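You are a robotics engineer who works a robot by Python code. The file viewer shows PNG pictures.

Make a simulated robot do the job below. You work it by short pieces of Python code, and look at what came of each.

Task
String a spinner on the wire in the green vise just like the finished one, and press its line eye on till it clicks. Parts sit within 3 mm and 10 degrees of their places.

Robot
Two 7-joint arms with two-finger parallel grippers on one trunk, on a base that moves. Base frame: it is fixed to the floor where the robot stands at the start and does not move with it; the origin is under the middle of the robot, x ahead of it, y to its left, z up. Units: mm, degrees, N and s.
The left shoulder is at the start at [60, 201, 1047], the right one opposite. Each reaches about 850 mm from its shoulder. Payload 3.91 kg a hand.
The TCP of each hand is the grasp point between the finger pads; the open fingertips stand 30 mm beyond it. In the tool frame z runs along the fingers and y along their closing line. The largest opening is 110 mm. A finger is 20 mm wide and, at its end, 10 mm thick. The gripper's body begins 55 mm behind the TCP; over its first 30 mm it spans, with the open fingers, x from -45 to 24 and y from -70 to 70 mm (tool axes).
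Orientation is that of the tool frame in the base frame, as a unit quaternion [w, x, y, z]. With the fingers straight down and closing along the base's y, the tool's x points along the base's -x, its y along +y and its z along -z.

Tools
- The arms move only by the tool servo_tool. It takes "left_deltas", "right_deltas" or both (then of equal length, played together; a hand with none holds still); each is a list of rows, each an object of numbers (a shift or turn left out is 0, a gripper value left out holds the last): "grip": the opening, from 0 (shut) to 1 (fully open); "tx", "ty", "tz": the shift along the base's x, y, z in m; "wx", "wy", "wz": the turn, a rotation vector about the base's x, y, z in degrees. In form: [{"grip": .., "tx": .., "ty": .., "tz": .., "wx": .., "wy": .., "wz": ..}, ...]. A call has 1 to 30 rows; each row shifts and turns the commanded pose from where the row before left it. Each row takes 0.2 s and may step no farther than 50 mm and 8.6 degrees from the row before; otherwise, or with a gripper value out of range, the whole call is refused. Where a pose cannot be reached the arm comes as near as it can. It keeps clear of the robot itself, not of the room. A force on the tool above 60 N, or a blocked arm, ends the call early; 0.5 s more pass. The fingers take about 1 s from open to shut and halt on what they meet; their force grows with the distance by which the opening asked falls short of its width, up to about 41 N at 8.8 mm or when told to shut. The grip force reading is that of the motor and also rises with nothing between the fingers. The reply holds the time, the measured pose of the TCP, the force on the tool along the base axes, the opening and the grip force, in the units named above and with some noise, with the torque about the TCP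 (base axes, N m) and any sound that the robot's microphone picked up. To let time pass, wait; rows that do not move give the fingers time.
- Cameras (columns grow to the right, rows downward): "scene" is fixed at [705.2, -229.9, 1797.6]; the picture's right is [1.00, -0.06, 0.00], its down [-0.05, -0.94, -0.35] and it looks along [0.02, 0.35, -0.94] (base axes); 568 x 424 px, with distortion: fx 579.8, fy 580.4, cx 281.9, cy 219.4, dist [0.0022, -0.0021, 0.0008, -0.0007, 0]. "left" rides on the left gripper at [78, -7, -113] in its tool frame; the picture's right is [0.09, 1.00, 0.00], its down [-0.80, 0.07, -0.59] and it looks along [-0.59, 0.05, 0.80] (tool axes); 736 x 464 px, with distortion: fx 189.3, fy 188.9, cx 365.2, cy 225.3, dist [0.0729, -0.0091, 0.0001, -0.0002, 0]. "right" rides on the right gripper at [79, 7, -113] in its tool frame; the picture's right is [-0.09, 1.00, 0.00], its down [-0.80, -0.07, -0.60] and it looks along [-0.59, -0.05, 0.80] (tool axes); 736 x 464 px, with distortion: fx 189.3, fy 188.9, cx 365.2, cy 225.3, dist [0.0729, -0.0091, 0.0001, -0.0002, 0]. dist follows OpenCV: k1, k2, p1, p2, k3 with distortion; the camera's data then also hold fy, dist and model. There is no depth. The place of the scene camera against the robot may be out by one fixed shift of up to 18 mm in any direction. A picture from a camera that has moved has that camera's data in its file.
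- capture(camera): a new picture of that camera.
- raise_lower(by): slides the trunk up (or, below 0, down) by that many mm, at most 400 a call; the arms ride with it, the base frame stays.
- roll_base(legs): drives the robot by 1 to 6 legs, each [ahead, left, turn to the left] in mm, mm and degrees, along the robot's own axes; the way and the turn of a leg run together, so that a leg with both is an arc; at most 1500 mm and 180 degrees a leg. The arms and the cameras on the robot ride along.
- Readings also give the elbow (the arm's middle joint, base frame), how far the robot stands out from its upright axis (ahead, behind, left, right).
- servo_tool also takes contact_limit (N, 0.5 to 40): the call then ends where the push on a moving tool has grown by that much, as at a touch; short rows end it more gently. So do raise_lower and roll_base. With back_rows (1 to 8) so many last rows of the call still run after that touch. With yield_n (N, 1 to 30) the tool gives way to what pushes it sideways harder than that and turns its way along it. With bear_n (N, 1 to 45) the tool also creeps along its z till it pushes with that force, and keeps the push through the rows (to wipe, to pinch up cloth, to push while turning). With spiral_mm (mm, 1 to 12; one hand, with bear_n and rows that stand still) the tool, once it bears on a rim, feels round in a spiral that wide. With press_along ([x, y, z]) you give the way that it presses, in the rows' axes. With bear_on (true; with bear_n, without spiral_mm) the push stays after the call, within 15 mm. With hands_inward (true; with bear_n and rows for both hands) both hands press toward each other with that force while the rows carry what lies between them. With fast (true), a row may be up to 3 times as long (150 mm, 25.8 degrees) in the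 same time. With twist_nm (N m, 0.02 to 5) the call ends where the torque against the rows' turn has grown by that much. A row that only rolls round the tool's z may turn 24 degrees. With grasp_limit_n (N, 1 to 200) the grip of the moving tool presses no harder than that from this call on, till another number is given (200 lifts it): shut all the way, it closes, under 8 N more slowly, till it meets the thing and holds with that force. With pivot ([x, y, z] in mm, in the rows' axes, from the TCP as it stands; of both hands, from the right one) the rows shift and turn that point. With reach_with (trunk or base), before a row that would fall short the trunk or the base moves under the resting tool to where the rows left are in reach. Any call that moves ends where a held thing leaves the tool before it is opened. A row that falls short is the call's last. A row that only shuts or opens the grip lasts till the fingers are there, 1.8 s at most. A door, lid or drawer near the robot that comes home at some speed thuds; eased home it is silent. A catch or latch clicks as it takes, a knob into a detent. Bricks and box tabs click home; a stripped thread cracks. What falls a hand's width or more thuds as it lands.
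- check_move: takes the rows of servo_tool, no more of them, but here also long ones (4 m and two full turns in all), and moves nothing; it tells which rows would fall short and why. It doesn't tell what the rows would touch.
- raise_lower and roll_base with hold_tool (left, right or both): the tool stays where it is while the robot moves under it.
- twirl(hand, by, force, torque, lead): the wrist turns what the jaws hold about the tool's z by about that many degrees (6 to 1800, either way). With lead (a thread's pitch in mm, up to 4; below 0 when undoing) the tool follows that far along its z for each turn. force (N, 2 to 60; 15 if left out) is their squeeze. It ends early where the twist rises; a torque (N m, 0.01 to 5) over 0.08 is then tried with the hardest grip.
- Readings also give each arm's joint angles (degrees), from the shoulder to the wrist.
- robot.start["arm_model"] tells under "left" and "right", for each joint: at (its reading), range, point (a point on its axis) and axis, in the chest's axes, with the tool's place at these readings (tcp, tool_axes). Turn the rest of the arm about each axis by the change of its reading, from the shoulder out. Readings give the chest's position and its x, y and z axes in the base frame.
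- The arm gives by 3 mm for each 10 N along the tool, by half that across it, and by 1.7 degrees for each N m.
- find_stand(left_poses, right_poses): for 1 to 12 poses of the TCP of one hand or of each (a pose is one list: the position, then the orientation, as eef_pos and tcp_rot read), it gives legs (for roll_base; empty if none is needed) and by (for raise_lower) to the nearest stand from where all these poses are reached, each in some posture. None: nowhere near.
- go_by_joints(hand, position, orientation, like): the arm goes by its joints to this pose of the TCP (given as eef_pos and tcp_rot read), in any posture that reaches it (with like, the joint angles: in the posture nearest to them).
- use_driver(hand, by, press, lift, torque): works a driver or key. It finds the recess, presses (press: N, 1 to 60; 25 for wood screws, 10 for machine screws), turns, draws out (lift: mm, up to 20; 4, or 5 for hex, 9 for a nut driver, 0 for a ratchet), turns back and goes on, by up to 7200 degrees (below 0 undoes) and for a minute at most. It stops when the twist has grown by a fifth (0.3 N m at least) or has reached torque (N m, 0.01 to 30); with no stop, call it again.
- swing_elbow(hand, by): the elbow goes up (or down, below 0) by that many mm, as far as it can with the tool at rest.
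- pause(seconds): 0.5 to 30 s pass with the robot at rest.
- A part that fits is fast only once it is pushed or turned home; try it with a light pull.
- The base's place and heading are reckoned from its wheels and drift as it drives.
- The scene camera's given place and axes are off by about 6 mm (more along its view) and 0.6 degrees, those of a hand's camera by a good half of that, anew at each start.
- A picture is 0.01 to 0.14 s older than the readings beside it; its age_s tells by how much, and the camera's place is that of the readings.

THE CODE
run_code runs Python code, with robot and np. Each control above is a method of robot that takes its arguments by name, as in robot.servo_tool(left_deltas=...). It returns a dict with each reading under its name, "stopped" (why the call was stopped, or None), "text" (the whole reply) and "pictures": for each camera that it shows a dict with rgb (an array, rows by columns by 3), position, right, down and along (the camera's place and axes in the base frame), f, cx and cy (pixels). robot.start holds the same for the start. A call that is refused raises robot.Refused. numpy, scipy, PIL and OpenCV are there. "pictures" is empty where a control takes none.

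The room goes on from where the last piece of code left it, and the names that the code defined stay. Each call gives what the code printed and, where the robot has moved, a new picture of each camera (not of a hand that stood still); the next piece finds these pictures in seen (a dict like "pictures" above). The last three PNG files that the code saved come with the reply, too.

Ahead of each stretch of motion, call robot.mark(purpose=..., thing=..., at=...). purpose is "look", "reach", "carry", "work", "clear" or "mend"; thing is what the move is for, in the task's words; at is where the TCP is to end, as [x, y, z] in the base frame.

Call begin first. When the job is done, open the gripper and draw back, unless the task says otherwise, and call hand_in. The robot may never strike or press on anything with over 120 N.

Request:
begin()

```text
The code runs in /workdir/runs/start0.
time_s: 0.0
left_eef_pos: [422.8, 292.8, 1090.1]
left_tcp_rot: [0.0, 0.0, 1.0, 0.0]
left_ft_force: [0.7, -0.7, -0.1]
left_moment: [0.01, 0.0, -0.05]
left_finger_gap: 110.0
left_gripper_force: 0.2
left_joint angles: [-0.1, 9.6, -0.1, 93.0, -20.5, 78.1, 4.4]
left_elbow: [116.4, 315.8, 1360.8]
right_eef_pos: [355.7, -124.9, 1108.8]
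right_tcp_rot: [-0.001, 0.0, 1.0, -0.001]
right_ft_force: [-0.4, 0.2, 0.1]
right_moment: [0.02, -0.01, -0.02]
right_finger_gap: 110.0
right_gripper_force: 0.1
right_joint angles: [-20.7, 7.7, 9.3, 103.2, -18.8, 80.1, 35.0]
right_elbow: [99.6, -298.8, 1368.5]
trunk travel left (down, up): [-491.0, 99.0]
robot x, y, heading: [2.1, 1.4, -0.1]
stands out: [467.0, 287.0, 378.0, 374.0]
chest position: [1.7, -0.2, 1047.1]
chest axes: [[1.0, 0.0, -0.0013], [0.0, 1.0, -0.0003], [0.0013, 0.0003, 1.0]]
at 0 s; pictures: scene, right, left
```

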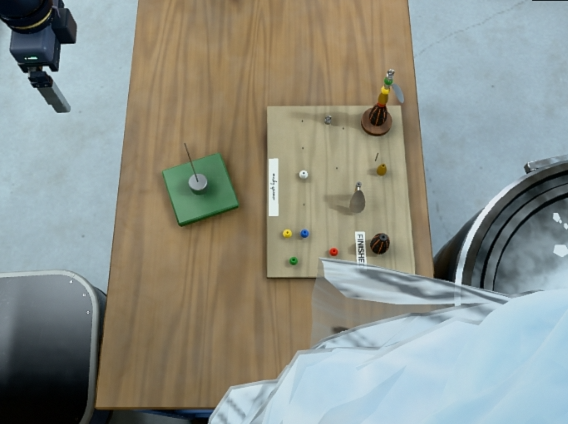

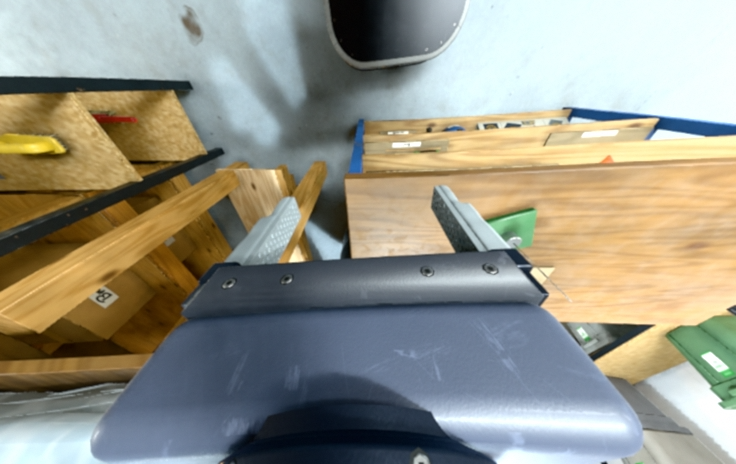

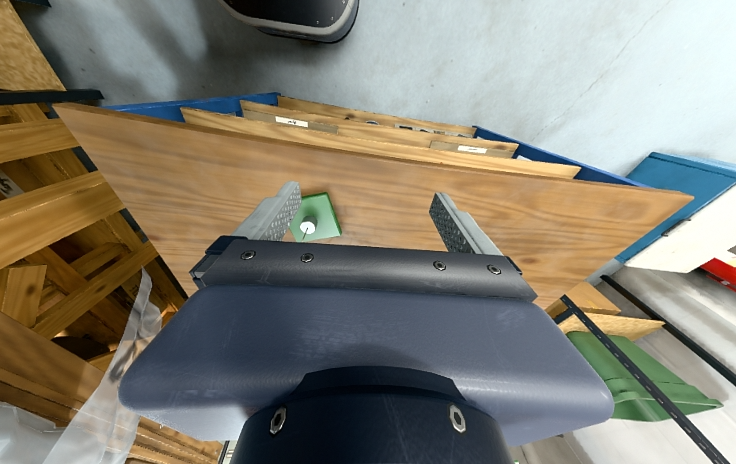

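```python
from PIL import Image
import cv2
print(robot.start.keys())
P=robot.start['pictures']
for k,v in P.items():
    print(k,{a:(b if a!='rgb' else b.shape) for a,b in v.items()})
print(robot.start['arm_model'])
ims=[robot.capture(camera='scene') for i in range(8)]
print(ims[0].keys())
S=np.mean([i['pictures']['scene']['rgb'].astype(float) for i in ims],0)
Image.fromarray(S.astype('uint8')).save('s.png')
def crop(im,x0,y0,x1,y1,s,name):
    c=np.clip(im[y0:y1,x0:x1],0,255).astype('uint8')
    Image.fromarray(cv2.resize(c,None,fx=s,fy=s,interpolation=cv2.INTER_CUBIC)).save(name)
crop(S,255,55,435,290,5,'a.png')
crop(S,350,60,420,145,12,'b.png')
crop(S,150,130,250,235,9,'c.png')
```

```text
dict_keys(['stopped', 'text', 'time_s', 'left_eef_pos', 'left_tcp_rot', 'left_ft_force', 'left_moment', 'left_finger_gap', 'left_gripper_force', 'left_joint angles', 'left_elbow', 'right_eef_pos', 'right_tcp_rot', 'right_ft_force', 'right_moment', 'right_finger_gap', 'right_gripper_force', 'right_joint angles', 'right_elbow', 'trunk travel left (down, up)', 'robot x, y, heading', 'stands out', 'chest position', 'chest axes', 'pictures', 'arm_model'])
scene {'position': array([ 705.2, -229.9, 1797.6]), 'right': array([ 0.9984, -0.0561,  0.    ]), 'down': array([-0.0525, -0.9355, -0.3494]), 'along': array([ 0.0196,  0.3488, -0.937 ]), 'f': 579.8, 'cx': 281.9, 'cy': 219.4, 'fy': 580.4, 'dist': array([ 0.0022, -0.0021,  0.0008, -0.0007,  0.    ]), 'model': 'radial', 'age_s': 0.025, 'rgb': (424, 568, 3)}
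right {'position': array([ 279.2, -118. , 1222.1]), 'right': array([ 8.800e-02,  9.961e-01, -2.000e-04]), 'down': array([ 0.8019, -0.0708,  0.5933]), 'along': array([ 0.5909, -0.0524, -0.805 ]), 'f': 189.3, 'cx': 365.2, 'cy': 225.3, 'fy': 188.9, 'dist': array([ 0.0729, -0.0091,  0.0001, -0.0002,  0.    ]), 'model': 'radial', 'age_s': 0.033, 'rgb': (464, 736, 3)}
left {'position': array([ 344.5,  285.4, 1203.6]), 'right': array([-0.0884,  0.9961, -0.0012]), 'down': array([0.8012, 0.0718, 0.594 ]), 'along': array([ 0.5917,  0.0515, -0.8044]), 'f': 189.3, 'cx': 365.2, 'cy': 225.3, 'fy': 188.9, 'dist': array([ 0.0729, -0.0091,  0.0001, -0.0002,  0.    ]), 'model': 'radial', 'age_s': 0.023, 'rgb': (464, 736, 3)}
{'left': {'at': [-0.05, 9.59, -0.08, 93.04, -20.5, 78.12, 4.37], 'range': [[-129.0, 129.0], [-84.0, 118.0], [-147.0, 147.0], [2.0, 152.0], [-164.0, 164.0], [-115.0, 115.0], [-172.0, 172.0]], 'point': [[58.8, 146.0, -150.8], [58.6, 201.1, 0.4], [75.4, 235.3, 94.3], [114.5, 315.2, 313.6], [211.9, 307.8, 293.2], [419.0, 292.0, 249.8], [419.1, 292.0, 179.8]], 'axis': [[-0.0012, 0.3426, 0.9395], [0.0014, 0.9395, -0.3426], [-0.1653, -0.3377, -0.9266], [0.0, 0.9396, -0.3424], [-0.9761, 0.0745, 0.2043], [0.0761, 0.9971, 0.0004], [-0.0016, -0.0002, 1.0]], 'slides': [False, False, False, False, False, False, False], 'tcp': [419.4, 292.0, 44.8], 'tool_axes': [[-1.0, 0.0, -0.0016], [0.0, 1.0, 0.0003], [0.0016, 0.0002, -1.0]]}, 'right': {'at': [-20.66, 7.72, 9.26, 103.15, -18.82, 80.12, 34.98], 'range': [[-129.0, 129.0], [-84.0, 118.0], [-147.0, 147.0], [2.0, 152.0], [-164.0, 164.0], [-115.0, 115.0], [-172.0, 172.0]], 'point': [[58.8, -146.5, -150.9], [58.6, -201.7, 0.2], [71.2, -231.7, 96.3], [100.7, -301.6, 320.4], [181.3, -245.2, 303.4], [352.6, -125.4, 267.3], [352.7, -125.4,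 197.3]], 'axis': [[0.0012, 0.3432, -0.9393], [-0.3532, 0.8789, 0.3207], [0.1244, -0.2956, 0.9472], [-0.4978, 0.8072, 0.3173], [0.8075, 0.5649, -0.17], [-0.5733, 0.8194, -0.0006], [0.0016, 0.0004, -1.0]], 'slides': [False, False, False, False, False, False, False], 'tcp': [352.9, -125.3, 62.3], 'tool_axes': [[-1.0, 0.0, -0.0016], [0.0, 1.0, 0.0004], [0.0016, 0.0004, -1.0]]}}
dict_keys(['stopped', 'text', 'taken', 'pictures'])
at 0 s; pictures: a.png, b.png, c.png
```

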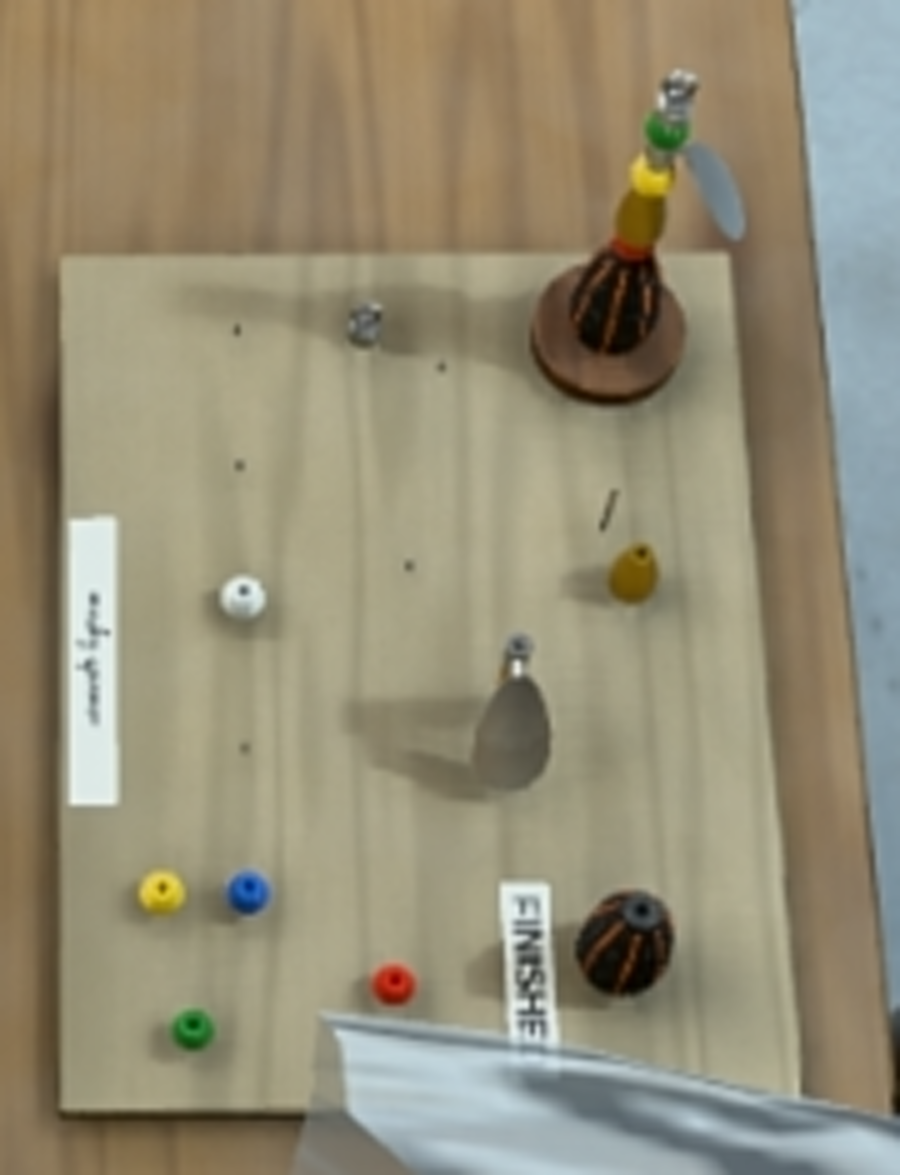

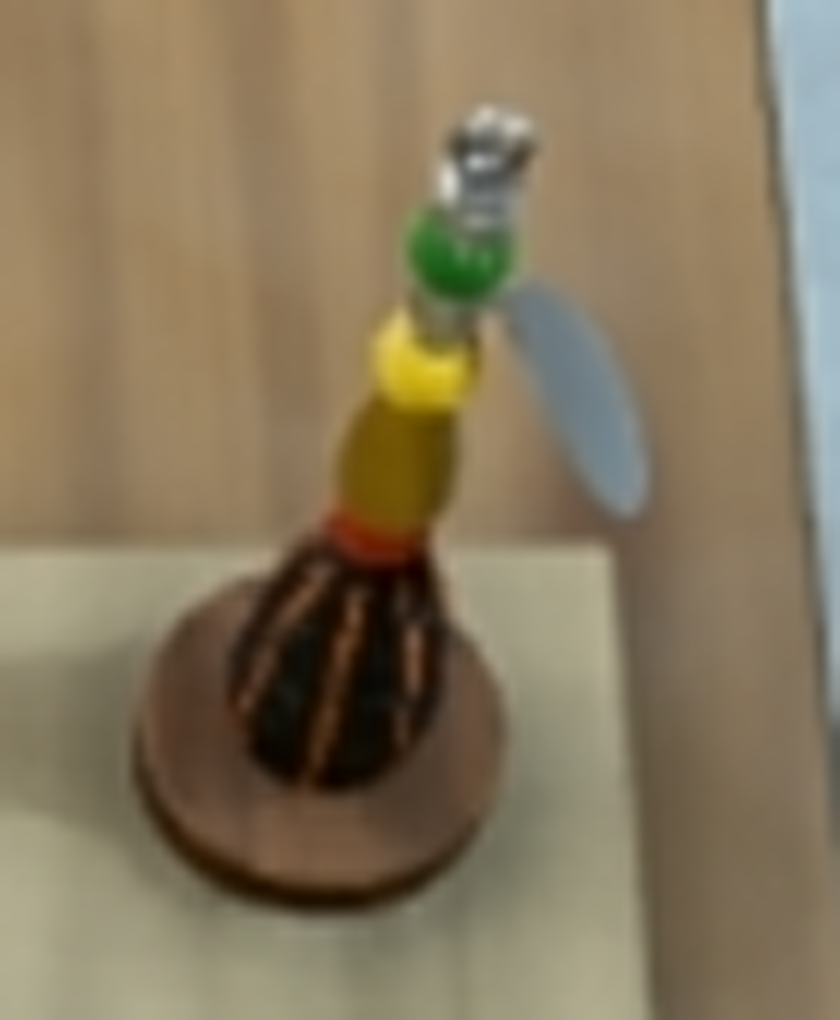

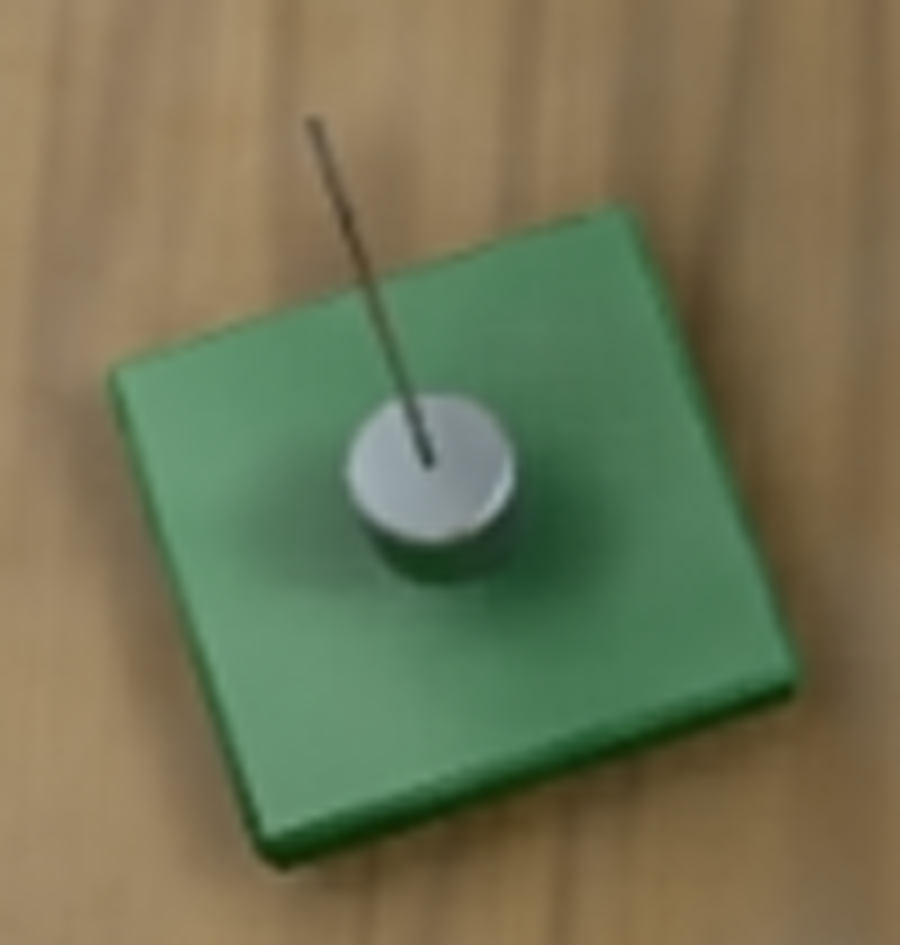

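```python
from scipy.spatial.transform import Rotation as Rot
def grab(cam,n=6):
    ps=[robot.capture(camera=cam)['pictures'][cam] for i in range(n)]
    p=dict(ps[-1]); p['rgb']=np.mean([q['rgb'].astype(float) for q in ps],0)
    for k in ['position','right','down','along']:
        p[k]=np.mean([q[k] for q in ps],0)
    return p
def K(p): return np.array([[p['f'],0,p['cx']],[0,p['fy'],p['cy']],[0,0,1.]])
def ray(p,u,v):
    xy=cv2.undistortPointsIter(np.array([[[u,v]]],float),K(p),np.array(p['dist'],float),None,None,(3,100,1e-9))[0,0]
    d=xy[0]*p['right']+xy[1]*p['down']+p['along']
    return np.array(p['position']),d/np.linalg.norm(d)
def proj(p,X):
    X=np.atleast_2d(np.array(X,float))-p['position']
    c=np.stack([X@p['right'],X@p['down'],X@p['along']],1)
    return cv2.projectPoints(c,np.zeros(3),np.zeros(3),K(p),np.array(p['dist'],float))[0][:,0]
def onz(p,u,v,z):
    o,d=ray(p,u,v); return o+d*(z-o[2])/d[2]
def tri(rs):
    A=sum(np.eye(3)-np.outer(d,d) for o,d in rs); b=sum((np.eye(3)-np.outer(d,d))@o for o,d in rs)
    X=np.linalg.solve(A,b); return X,[round(float(np.linalg.norm(np.cross(X-o,d))),2) for o,d in rs]
def zoom(p,x0,y0,x1,y1,s,name,marks=None,gamma=1):
    im=p['rgb'] if isinstance(p,dict) else p
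    c=np.clip(im[y0:y1,x0:x1],0,255).astype('float32')
    c=255*(c/255)**gamma
    c=np.clip(cv2.resize(c,None,fx=s,fy=s,interpolation=cv2.INTER_CUBIC),0,255).astype('uint8').copy()
    st=5 if s>=10 else (10 if s>=5 else 50 if s<3 else 20)
    for x in range((x0//st+1)*st,x1,st):
        X=int((x-x0+.5)*s); cv2.line(c,(X,0),(X,8),(255,0,255),1); cv2.putText(c,str(x),(X-12,20),0,.4,(255,0,255),1)
    for y in range((y0//st+1)*st,y1,st):
        Y=int((y-y0+.5)*s); cv2.line(c,(0,Y),(8,Y),(255,0,255),1); cv2.putText(c,str(y),(10,Y+4),0,.4,(255,0,255),1)
    if marks is not None:
        for u,v in marks:
            cv2.circle(c,(int((u-x0+.5)*s),int((v-y0+.5)*s)),2,(0,255,255),-1)
    Image.fromarray(c).save(name)
np.set_printoptions(precision=2,suppress=True)
S0=grab('scene',16);L0=grab('left');R0=grab('right')
zoom(L0,280,180,360,260,12,'a.png')
zoom(R0,470,190,600,320,8,'b.png')
zoom(S0,0,0,568,424,2,'c.png')
```

```text
at 0 s; pictures: a.png, b.png, c.png
```

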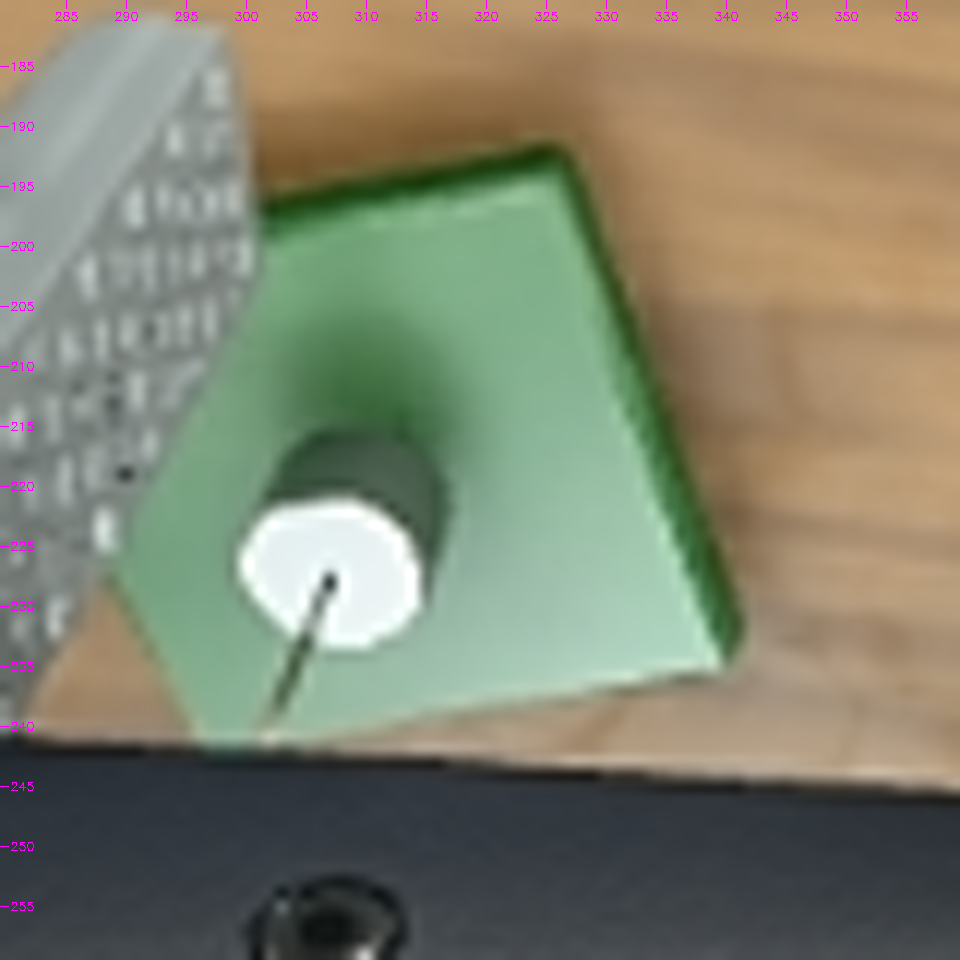

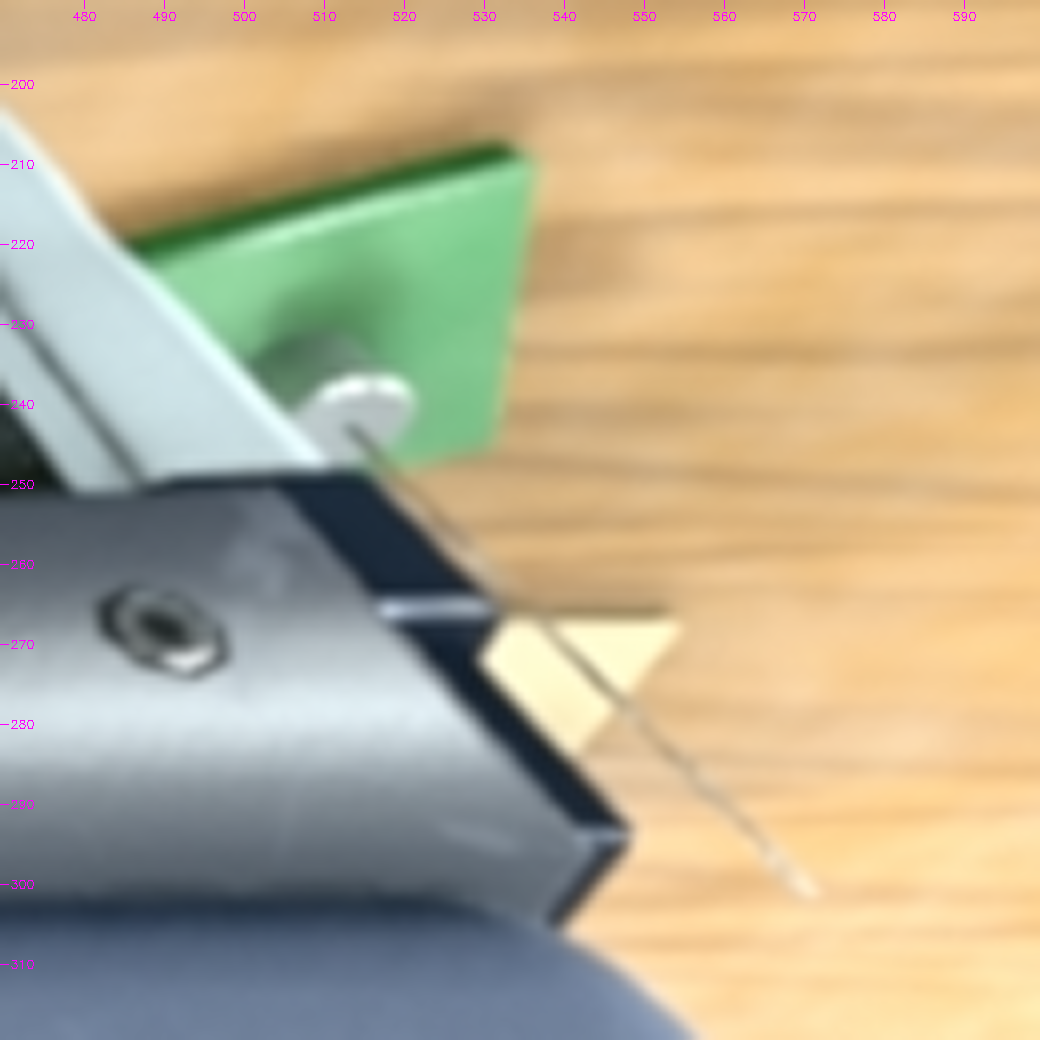

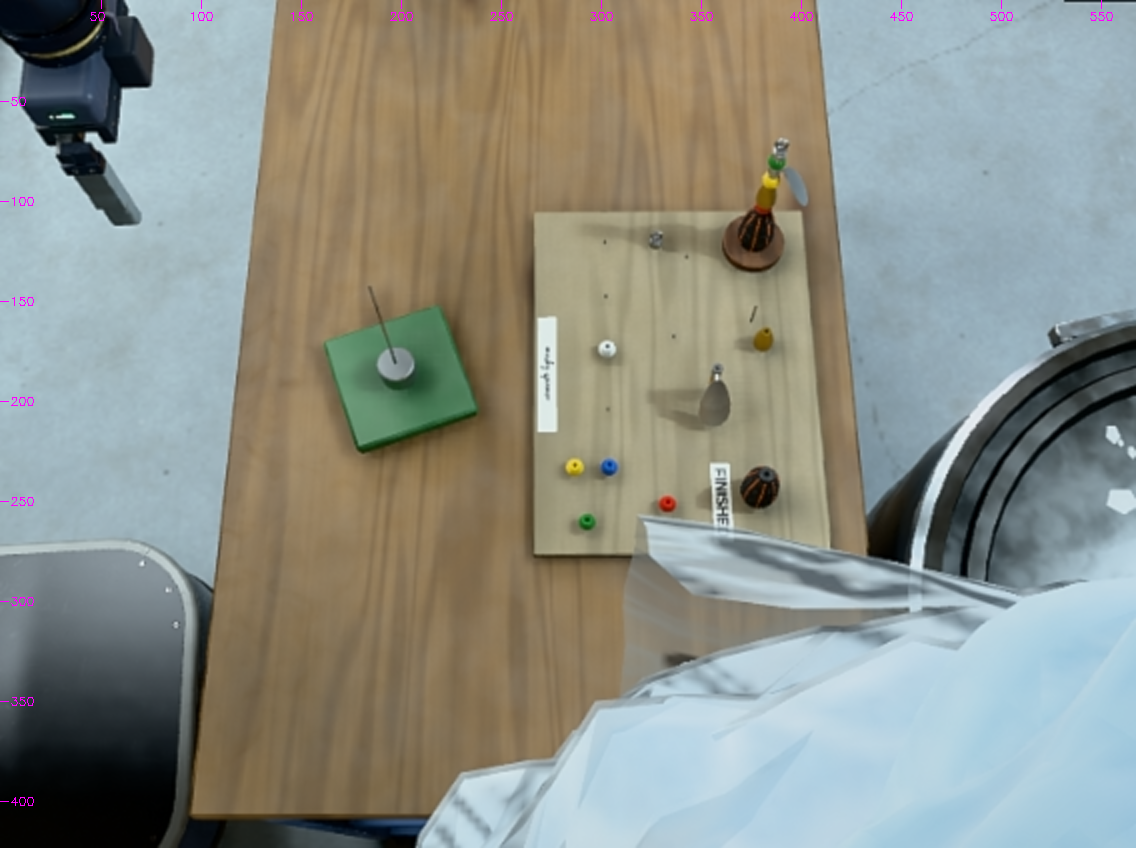

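```python
print(tri([ray(L0,307,227.8),ray(R0,513.3,242.8)]))
print(tri([ray(L0,307,227.8),ray(R0,513.3,242.8),ray(S0,197.3,181.3)]))
print(tri([ray(R0,571.5,301.5),ray(S0,184.2,142.6)]))
print('corner',tri([ray(L0,326.3,194.5),ray(R0,536,209.5)]), tri([ray(L0,326.3,194.5),ray(R0,536,209.5),ray(S0,162,170.5)]))
print('board corner',tri([ray(R0,555,267),ray(S0,267,106)]))
print('table corner',tri([ray(R0,345,179),ray(L0,54,103),ray(S0,95,407)]))
for z in [850,870,890]:
  print(z)
  for n,(u,v) in dict(eye=(327.7,119.5),white=(303,174),yellow=(286.8,233),blue=(304,233),green=(293,260.5),red=(333.3,251.5),skirt=(379.5,243),body=(381,170),clevis=(358,184),fin=(376,121),b1=(267,106),b2=(400,105),b3=(267,277)).items():
    print(n,onz(S0,u,v,z))
```

```text
(array([596.01, 185.41, 890.46]), [3.21, 3.21])
(array([588.72, 183.51, 896.41]), [4.57, 5.85, 4.47])
(array([ 586.22,  176.99, 1040.64]), [2.7, 2.7])
corner (array([529.64, 222.68, 862.55]), [3.07, 3.07]) (array([523.42, 220.2 , 869.16]), [4.3, 5.91, 4.8])
board corner (array([710.9 , 334.69, 872.58]), [2.87, 2.87])
table corner (array([ 424.44, -170.26,  849.86]), [6.2, 5.77, 6.67])
850
eye [821.44 316.36 850.  ]
white [767.76 207.57 850.  ]
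yellow [732.08  97.34 850.  ]
blue [761.77  95.67 850.  ]
green [739.68  47.45 850.  ]
red [809.46  59.53 850.  ]
skirt [890.07  70.29 850.  ]
body [908.66 207.62 850.  ]
clevis [864.46 182.51 850.  ]
fin [911.02 308.17 850.  ]
b1 [709.81 351.6  850.  ]
b2 [960.05 339.81 850.  ]
b3 [694.23  21.15 850.  ]
870
eye [818.98 304.83 870.  ]
white [766.44 198.33 870.  ]
yellow [731.51  90.43 870.  ]
blue [760.58  88.8  870.  ]
green [738.96  41.6  870.  ]
red [807.25  53.42 870.  ]
skirt [886.17  63.96 870.  ]
body [904.37 198.38 870.  ]
clevis [861.1  173.81 870.  ]
fin [906.68 296.81 870.  ]
b1 [709.71 339.32 870.  ]
b2 [954.67 327.78 870.  ]
b3 [694.46  15.85 870.  ]
890
eye [816.53 293.3  890.  ]
white [765.12 189.1  890.  ]
yellow [730.94  83.53 890.  ]
blue [759.38  81.93 890.  ]
green [738.23  35.74 890.  ]
red [805.05  47.31 890.  ]
skirt [882.26  57.62 890.  ]
body [900.07 189.15 890.  ]
clevis [857.73 165.11 890.  ]
fin [902.33 285.46 890.  ]
b1 [709.62 327.05 890.  ]
b2 [949.3  315.76 890.  ]
b3 [694.69  10.56 890.  ]
at 0 s; pictures: none, as the robot has not moved
```

```python
for u,v in [(95,407),(138,0),(408,0),(433,270)]: print('table',onz(S0,u,v,858))
for u,v in [(54,103),(380,160),(693,197)]: print('tableL',onz(L0,u,v,855))
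for u,v in [(345,179),(735,163)]: print('tableR',onz(R0,u,v,855))
for z in [200,250,300,350]: print(z,'base',onz(S0,104,310,z),onz(R0,385,66,z),onz(L0,300,38,z))
print('foot',onz(R0,360,120,0),onz(L0,277,94,0),onz(R0,566,108,0),onz(L0,475,126,0))
zoom(L0,0,200,250,464,4,'a.png')
zoom(L0,170,160,560,320,3,'b.png')
zoom(S0,0,0,110,130,8,'c.png')
AM=robot.start['arm_model']
def fk(q,arm='left',all=False):
    m=AM[arm]; R=np.eye(3); t=np.zeros(3); pts=[]
    for i in range(7):
        a=np.array(m['axis'][i]);a=a/np.linalg.norm(a); p=np.array(m['point'][i])
        pts.append(R@p+t)
        Ri=Rot.from_rotvec(a*np.radians(q[i]-m['at'][i])).as_matrix()
        t=t+R@(p-Ri@p); R=R@Ri
    T=np.array(m['tool_axes']).T
    return (R@np.array(m['tcp'])+t,R@T)+((pts,) if all else ())
p,R,pts=fk(AM['left']['at'],all=True)
for j4 in [2,10,20,30,40,60]:
    q=list(AM['left']['at']);q[3]=j4; pts=fk(q,all=True)[2]; print(j4,np.linalg.norm(pts[5]-pts[1]))
def quat(R):
    x,y,z,w=Rot.from_matrix(R).as_quat(); return [w,x,y,z]
def mat(q): return Rot.from_quat([q[1],q[2],q[3],q[0]]).as_matrix()
Rd=np.diag([-1.,1,-1])
def ori(yaw,tilt):  # yaw about z from start; tilt>0 brings the camera over the fingertips
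    return Rot.from_euler('z',yaw,degrees=True).as_matrix()@Rd@Rot.from_euler('y',tilt,degrees=True).as_matrix()
for yaw,t in [(0,0),(0,-30),(0,-45),(180,30),(180,45),(150,35),(90,30)]:
    R=ori(yaw,t)
    ps=[list(np.array(g)-25*R[:,2])+quat(R) for g in [(904,198,882),(886,64,900),(819,305,878),(589,183,1090),(589,183,930)]]
    print(yaw,t,R[:,2],robot.find_stand(left_poses=ps)['text'])
```

```text
table [ 420.02 -171.69  858.  ]
table [462.19 606.49 858.  ]
table [1005.09  576.33  858.  ]
table [972.56  15.5  858.  ]
tableL [ 423.54 -154.71  855.  ]
tableL [451.8  321.41 855.  ]
tableL [481.49 907.17 855.  ]
tableR [ 428.41 -172.46  855.  ]
tableR [470.44 513.02 855.  ]
200 base [230.56 124.89 200.  ] [240.99 -34.67 200.  ] [250.33  35.5  200.  ]
250 base [245.41 113.79 250.  ] [242.86 -38.75 250.  ] [255.02  47.95 250.  ]
300 base [260.27 102.69 300.  ] [244.73 -42.82 300.  ] [259.71  60.4  300.  ]
350 base [275.12  91.58 350.  ] [246.6 -46.9 350. ] [264.41  72.85 350.  ]
foot [ 442.27 -161.82    0.  ] [ 442.1  -157.16    0.  ] [509.16 913.61   0.  ] [493.15 907.7    0.  ]
2 649.8670827578164
10 647.4932057039941
20 640.099869738924
30 627.8433018119052
40 610.8172810515598
60 563.0138899288252
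0 0 [ 0.  0. -1.] legs: [[150.0, 225.0, 0.0], [0.0, 0.0, -90.0]]
by: 0.0
0 -30 [ 0.5   0.   -0.87] legs: [[75.0, 75.0, 0.0], [0.0, 0.0, -60.0]]
by: 0.0
0 -45 [ 0.71  0.   -0.71] legs: [[75.0, 0.0, 0.0], [0.0, 0.0, -30.0]]
by: 0.0
180 30 [ 0.5  -0.   -0.87] legs: [[75.0, 75.0, 0.0], [0.0, 0.0, -60.0]]
by: 0.0
180 45 [ 0.71 -0.   -0.71] legs: [[75.0, 0.0, 0.0], [0.0, 0.0, -30.0]]
by: 0.0
150 35 [ 0.5  -0.29 -0.82] legs: [[150.0, 225.0, 0.0], [0.0, 0.0, -30.0]]
by: 0.0
90 30 [-0.   -0.5  -0.87] legs: [[150.0, 225.0, 0.0], [0.0, 0.0, -60.0]]
by: -100.0
at 0 s; pictures: scene, a.png, b.png, c.png
```

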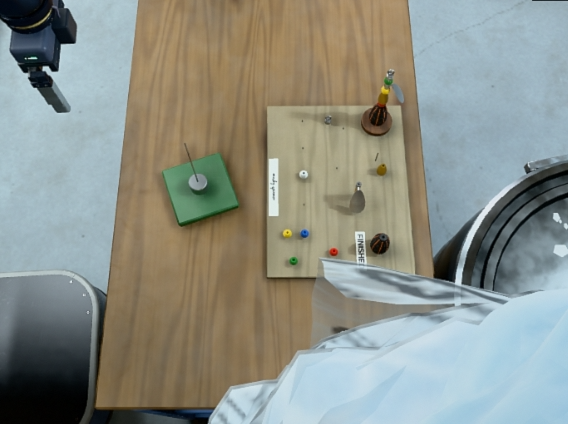

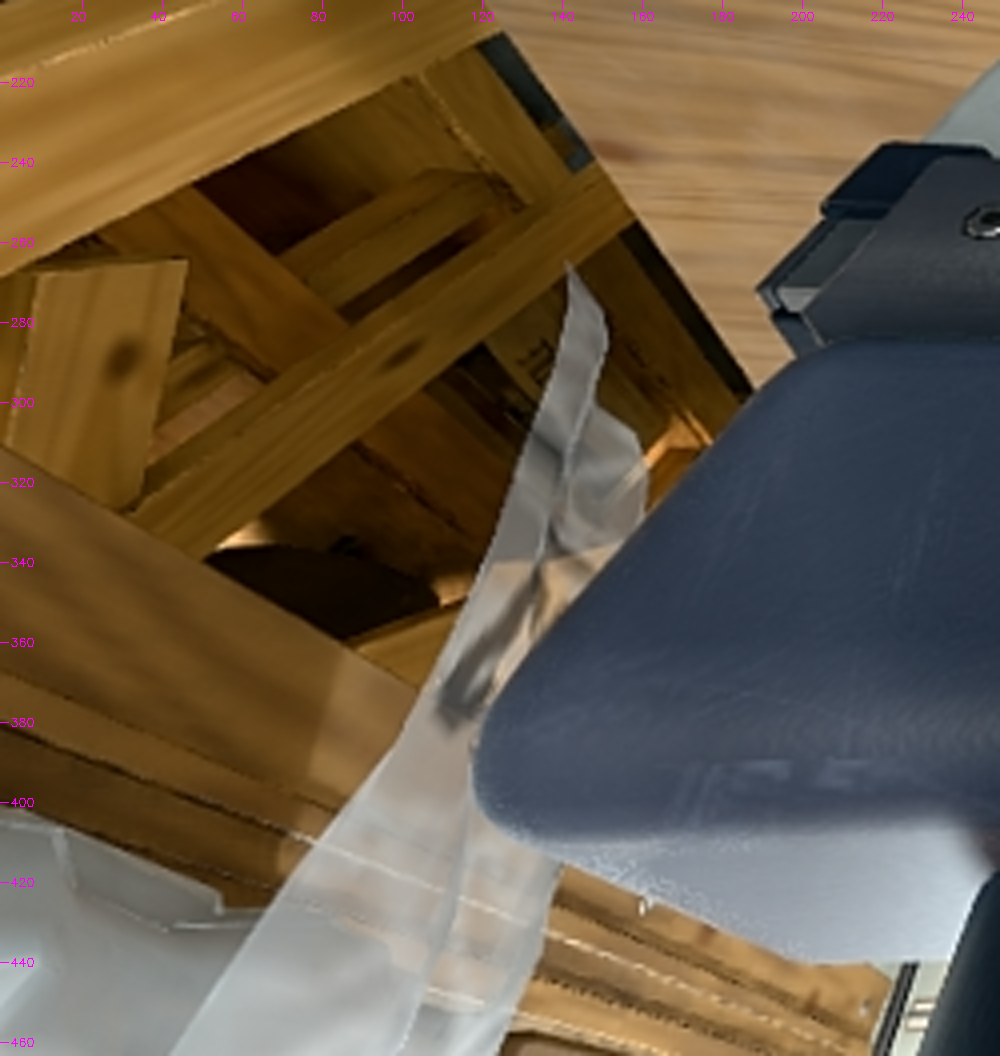

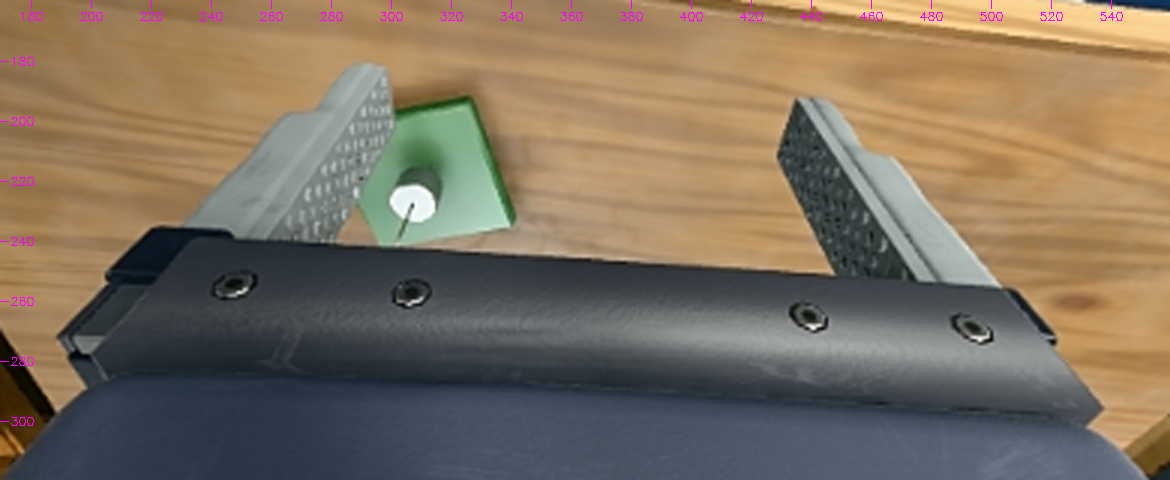

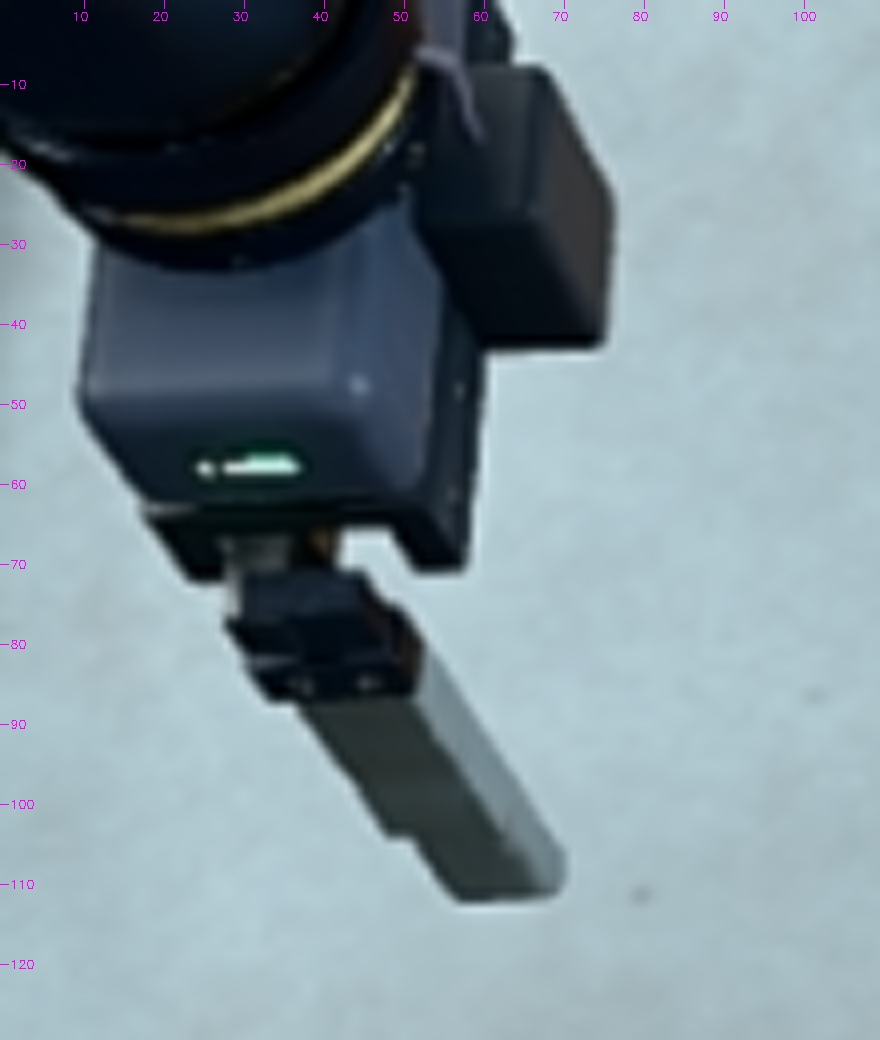

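```python
print('foil',tri([ray(L0,142,266),ray(S0,320,258)]),tri([ray(L0,142,266),ray(S0,311,345)]),tri([ray(L0,142,266),ray(S0,316,278)]))
for u,v in [(0,273),(30,272),(60,271),(75,273),(88,281),(96,292),(99,305),(97,350),(95,400)]:
    print(u,v,onz(S0,u,v,280))
for u,v in [(222,3),(245,24),(280,33),(320,38),(340,33),(352,20),(358,2)]: print('L',onz(L0,u,v,280),onz(L0,u,v,50))
for u,v in [(325,2),(329,30),(340,58),(360,68),(400,65),(435,56),(455,38),(468,2)]: print('R',onz(R0,u,v,280))
zoom(L0,200,0,400,80,5,'a.png')
# finger corners in tool frame
T0=np.array(robot.start['left_eef_pos']);R00=mat(robot.start['left_tcp_rot'])
for u,v,y in [(436,192,55),(428.5,212,55),(298,182,-55),(301,202,-55)]:
    o,d=ray(L0,u,v);o=R00.T@(o-T0);d=R00.T@d; print(o+d*(y-o[1])/d[1])
ps=[robot.capture(camera='left') for i in range(4)]
print(ps[0]['text'],ps[0]['taken'])
print([p['pictures']['left']['position'] for p in ps], np.std(ps[0]['pictures']['left']['rgb'].astype(float)-ps[1]['pictures']['left']['rgb']))
from scipy.optimize import least_squares
def ik(p,R,base,q0):
    Rb=Rot.from_euler('z',base[2],degrees=True).as_matrix(); c=np.array([base[0],base[1],base[3]])
    pl=Rb.T@(np.array(p)-c);Rl=Rb.T@R; rg=np.array(AM['left']['range'])
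    def f(q):
        a,b=fk(q); return np.r_[a-pl,200*Rot.from_matrix(b@Rl.T).as_rotvec(),0.02*(q-q0)]
    s=least_squares(f,q0,bounds=(rg[:,0],rg[:,1])); return s.x,np.linalg.norm(s.fun[:6])
base=(118,175,-48,1097)
q=np.array(AM['left']['at']);R=ori(90,30)
for g in [(886,64,960),(886,64,900),(589,183,1090),(589,183,930),(807,53,878),(589,183,1060),(904,198,882),(589,183,1060),(731,90,878),(857,165,915),(819,305,878)]:
    q,e=ik(np.array(g)-25*R[:,2],R,base,q);print(g,q.round(),round(e,2))
```

```text
foil (array([708.99, -35.5 , 979.28]), [78.57, 78.57]) (array([ 728.36, -125.65,  920.34]), [33.77, 33.77]) (array([711.69, -55.01, 965.43]), [67.38, 67.38])
0 273 [-30.59 224.1  280.  ]
30 272 [ 49.8  222.28 280.  ]
60 271 [130.32 220.48 280.  ]
75 273 [171.1  212.57 280.  ]
88 281 [207.43 188.34 280.  ]
96 292 [230.55 156.9  280.  ]
99 305 [240.44 121.26 280.  ]
97 350 [241.72   3.99 280.  ]
95 400 [ 243.64 -119.17  280.  ]
L [ 210.93 -171.64  280.  ] [ 177.67 -285.46   50.  ]
L [ 246.96 -116.39  280.  ] [ 222.67 -216.45   50.  ]
L [253.77  -8.78 280.  ] [231.18 -82.04  50.  ]
L [250.66 122.43 280.  ] [227.3   81.84  50.  ]
L [232.58 189.76 280.  ] [204.71 165.95  50.  ]
L [200.75 228.63 280.  ] [164.95 214.49  50.  ]
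L [162.97 245.8  280.  ] [117.76 235.93  50.  ]
R [  80.57 -228.55  280.  ]
R [ 139.3  -228.81  280.  ]
R [ 208.64 -203.78  280.  ]
R [ 240.99 -134.19  280.  ]
R [246.68  14.03 280.  ]
R [236.19 138.27 280.  ]
R [199.09 199.06 280.  ]
R [124.44 221.7  280.  ]
[14.04 55.   25.68]
[-5.54 55.   26.61]
[ 11.39 -55.    28.78]
[ -7.04 -55.    29.41]
taken 
[array([ 344.5,  285.4, 1203.6]), array([ 344.5,  285.4, 1203.6]), array([ 344.5,  285.4, 1203.6]), array([ 344.5,  285.4, 1203.6])] 1.409699790093359
(886, 64, 960) [32. 48. -8. 50. 22. 67. 91.] 0.02
(886, 64, 900) [35. 53. -7. 51. 23. 61. 87.] 0.0
(589, 183, 1090) [ 36. -14.  -5. 116.  16.  62.  87.] 0.01
(589, 183, 930) [ 46.   8.  -6. 128.  33.  35.  57.] 0.02
(807, 53, 878) [30. 44. -9. 77. 28. 46. 80.] 0.02
(589, 183, 1060) [ 34. -11.  -9. 120.  16.  57.  84.] 0.01
(904, 198, 882) [50. 54. -4. 46. 22. 69. 77.] 0.03
(589, 183, 1060) [ 47. -11.   2. 120.  19.  58.  81.] 0.01
(731, 90, 878) [42. 34.  4. 97. 22. 34. 79.] 0.0
(857, 165, 915) [48. 43.  1. 64. 18. 60. 80.] 0.01
(819, 305, 878) [65. 41.  2. 69. 21. 62. 62.] 0.0
at 0 s; pictures: a.png
```

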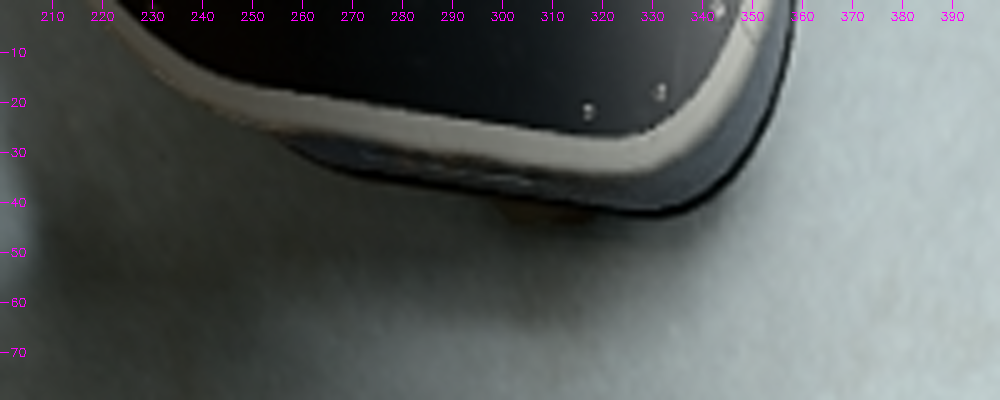

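```python
robot.mark(purpose='reach',thing='spinner skirt',at=[611,57,1140])
r=robot.raise_lower(by=50); print(r['stopped'],r['left_eef_pos'])
L1=grab('left');R1=grab('right')
r=robot.roll_base(legs=[[28,211,-48]]); print(r['text'])
L2=grab('left',12);S2=grab('scene',12)
zoom(L2,368,60,736,340,3,'a.png')
```

```text
None [421.6, 293.8, 1140.6]
time_s: 3.9
left_eef_pos: [606.1, 52.0, 1140.6]
left_tcp_rot: [0.0, 0.412, 0.911, 0.001]
left_ft_force: [-0.2, 0.2, 0.2]
left_moment: [-0.02, 0.01, 0.0]
left_finger_gap: 110.0
left_gripper_force: 0.0
left_joint angles: [-0.3, 9.6, -0.3, 93.0, -20.4, 78.2, 4.3]
left_elbow: [422.9, 295.5, 1411.3]
right_eef_pos: [248.2, -172.3, 1159.1]
right_tcp_rot: [-0.002, 0.413, 0.911, 0.0]
right_ft_force: [-0.1, 0.0, -0.4]
right_moment: [0.03, -0.04, -0.01]
right_finger_gap: 110.0
right_gripper_force: 0.0
right_joint angles: [-20.4, 7.7, 9.5, 103.1, -18.8, 80.2, 35.0]
right_elbow: [-50.1, -96.9, 1416.3]
trunk travel left (down, up): [-541.0, 49.0]
robot x, y, heading: [110.8, 176.6, -48.8]
stands out: [467.0, 287.0, 378.0, 374.0]
chest position: [107.9, 175.8, 1097.1]
chest axes: [[0.6582, -0.7529, -0.0012], [0.7529, 0.6582, 0.0], [0.0008, -0.0009, 1.0]]
at 4 s; pictures: scene, right, left, a.png
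```

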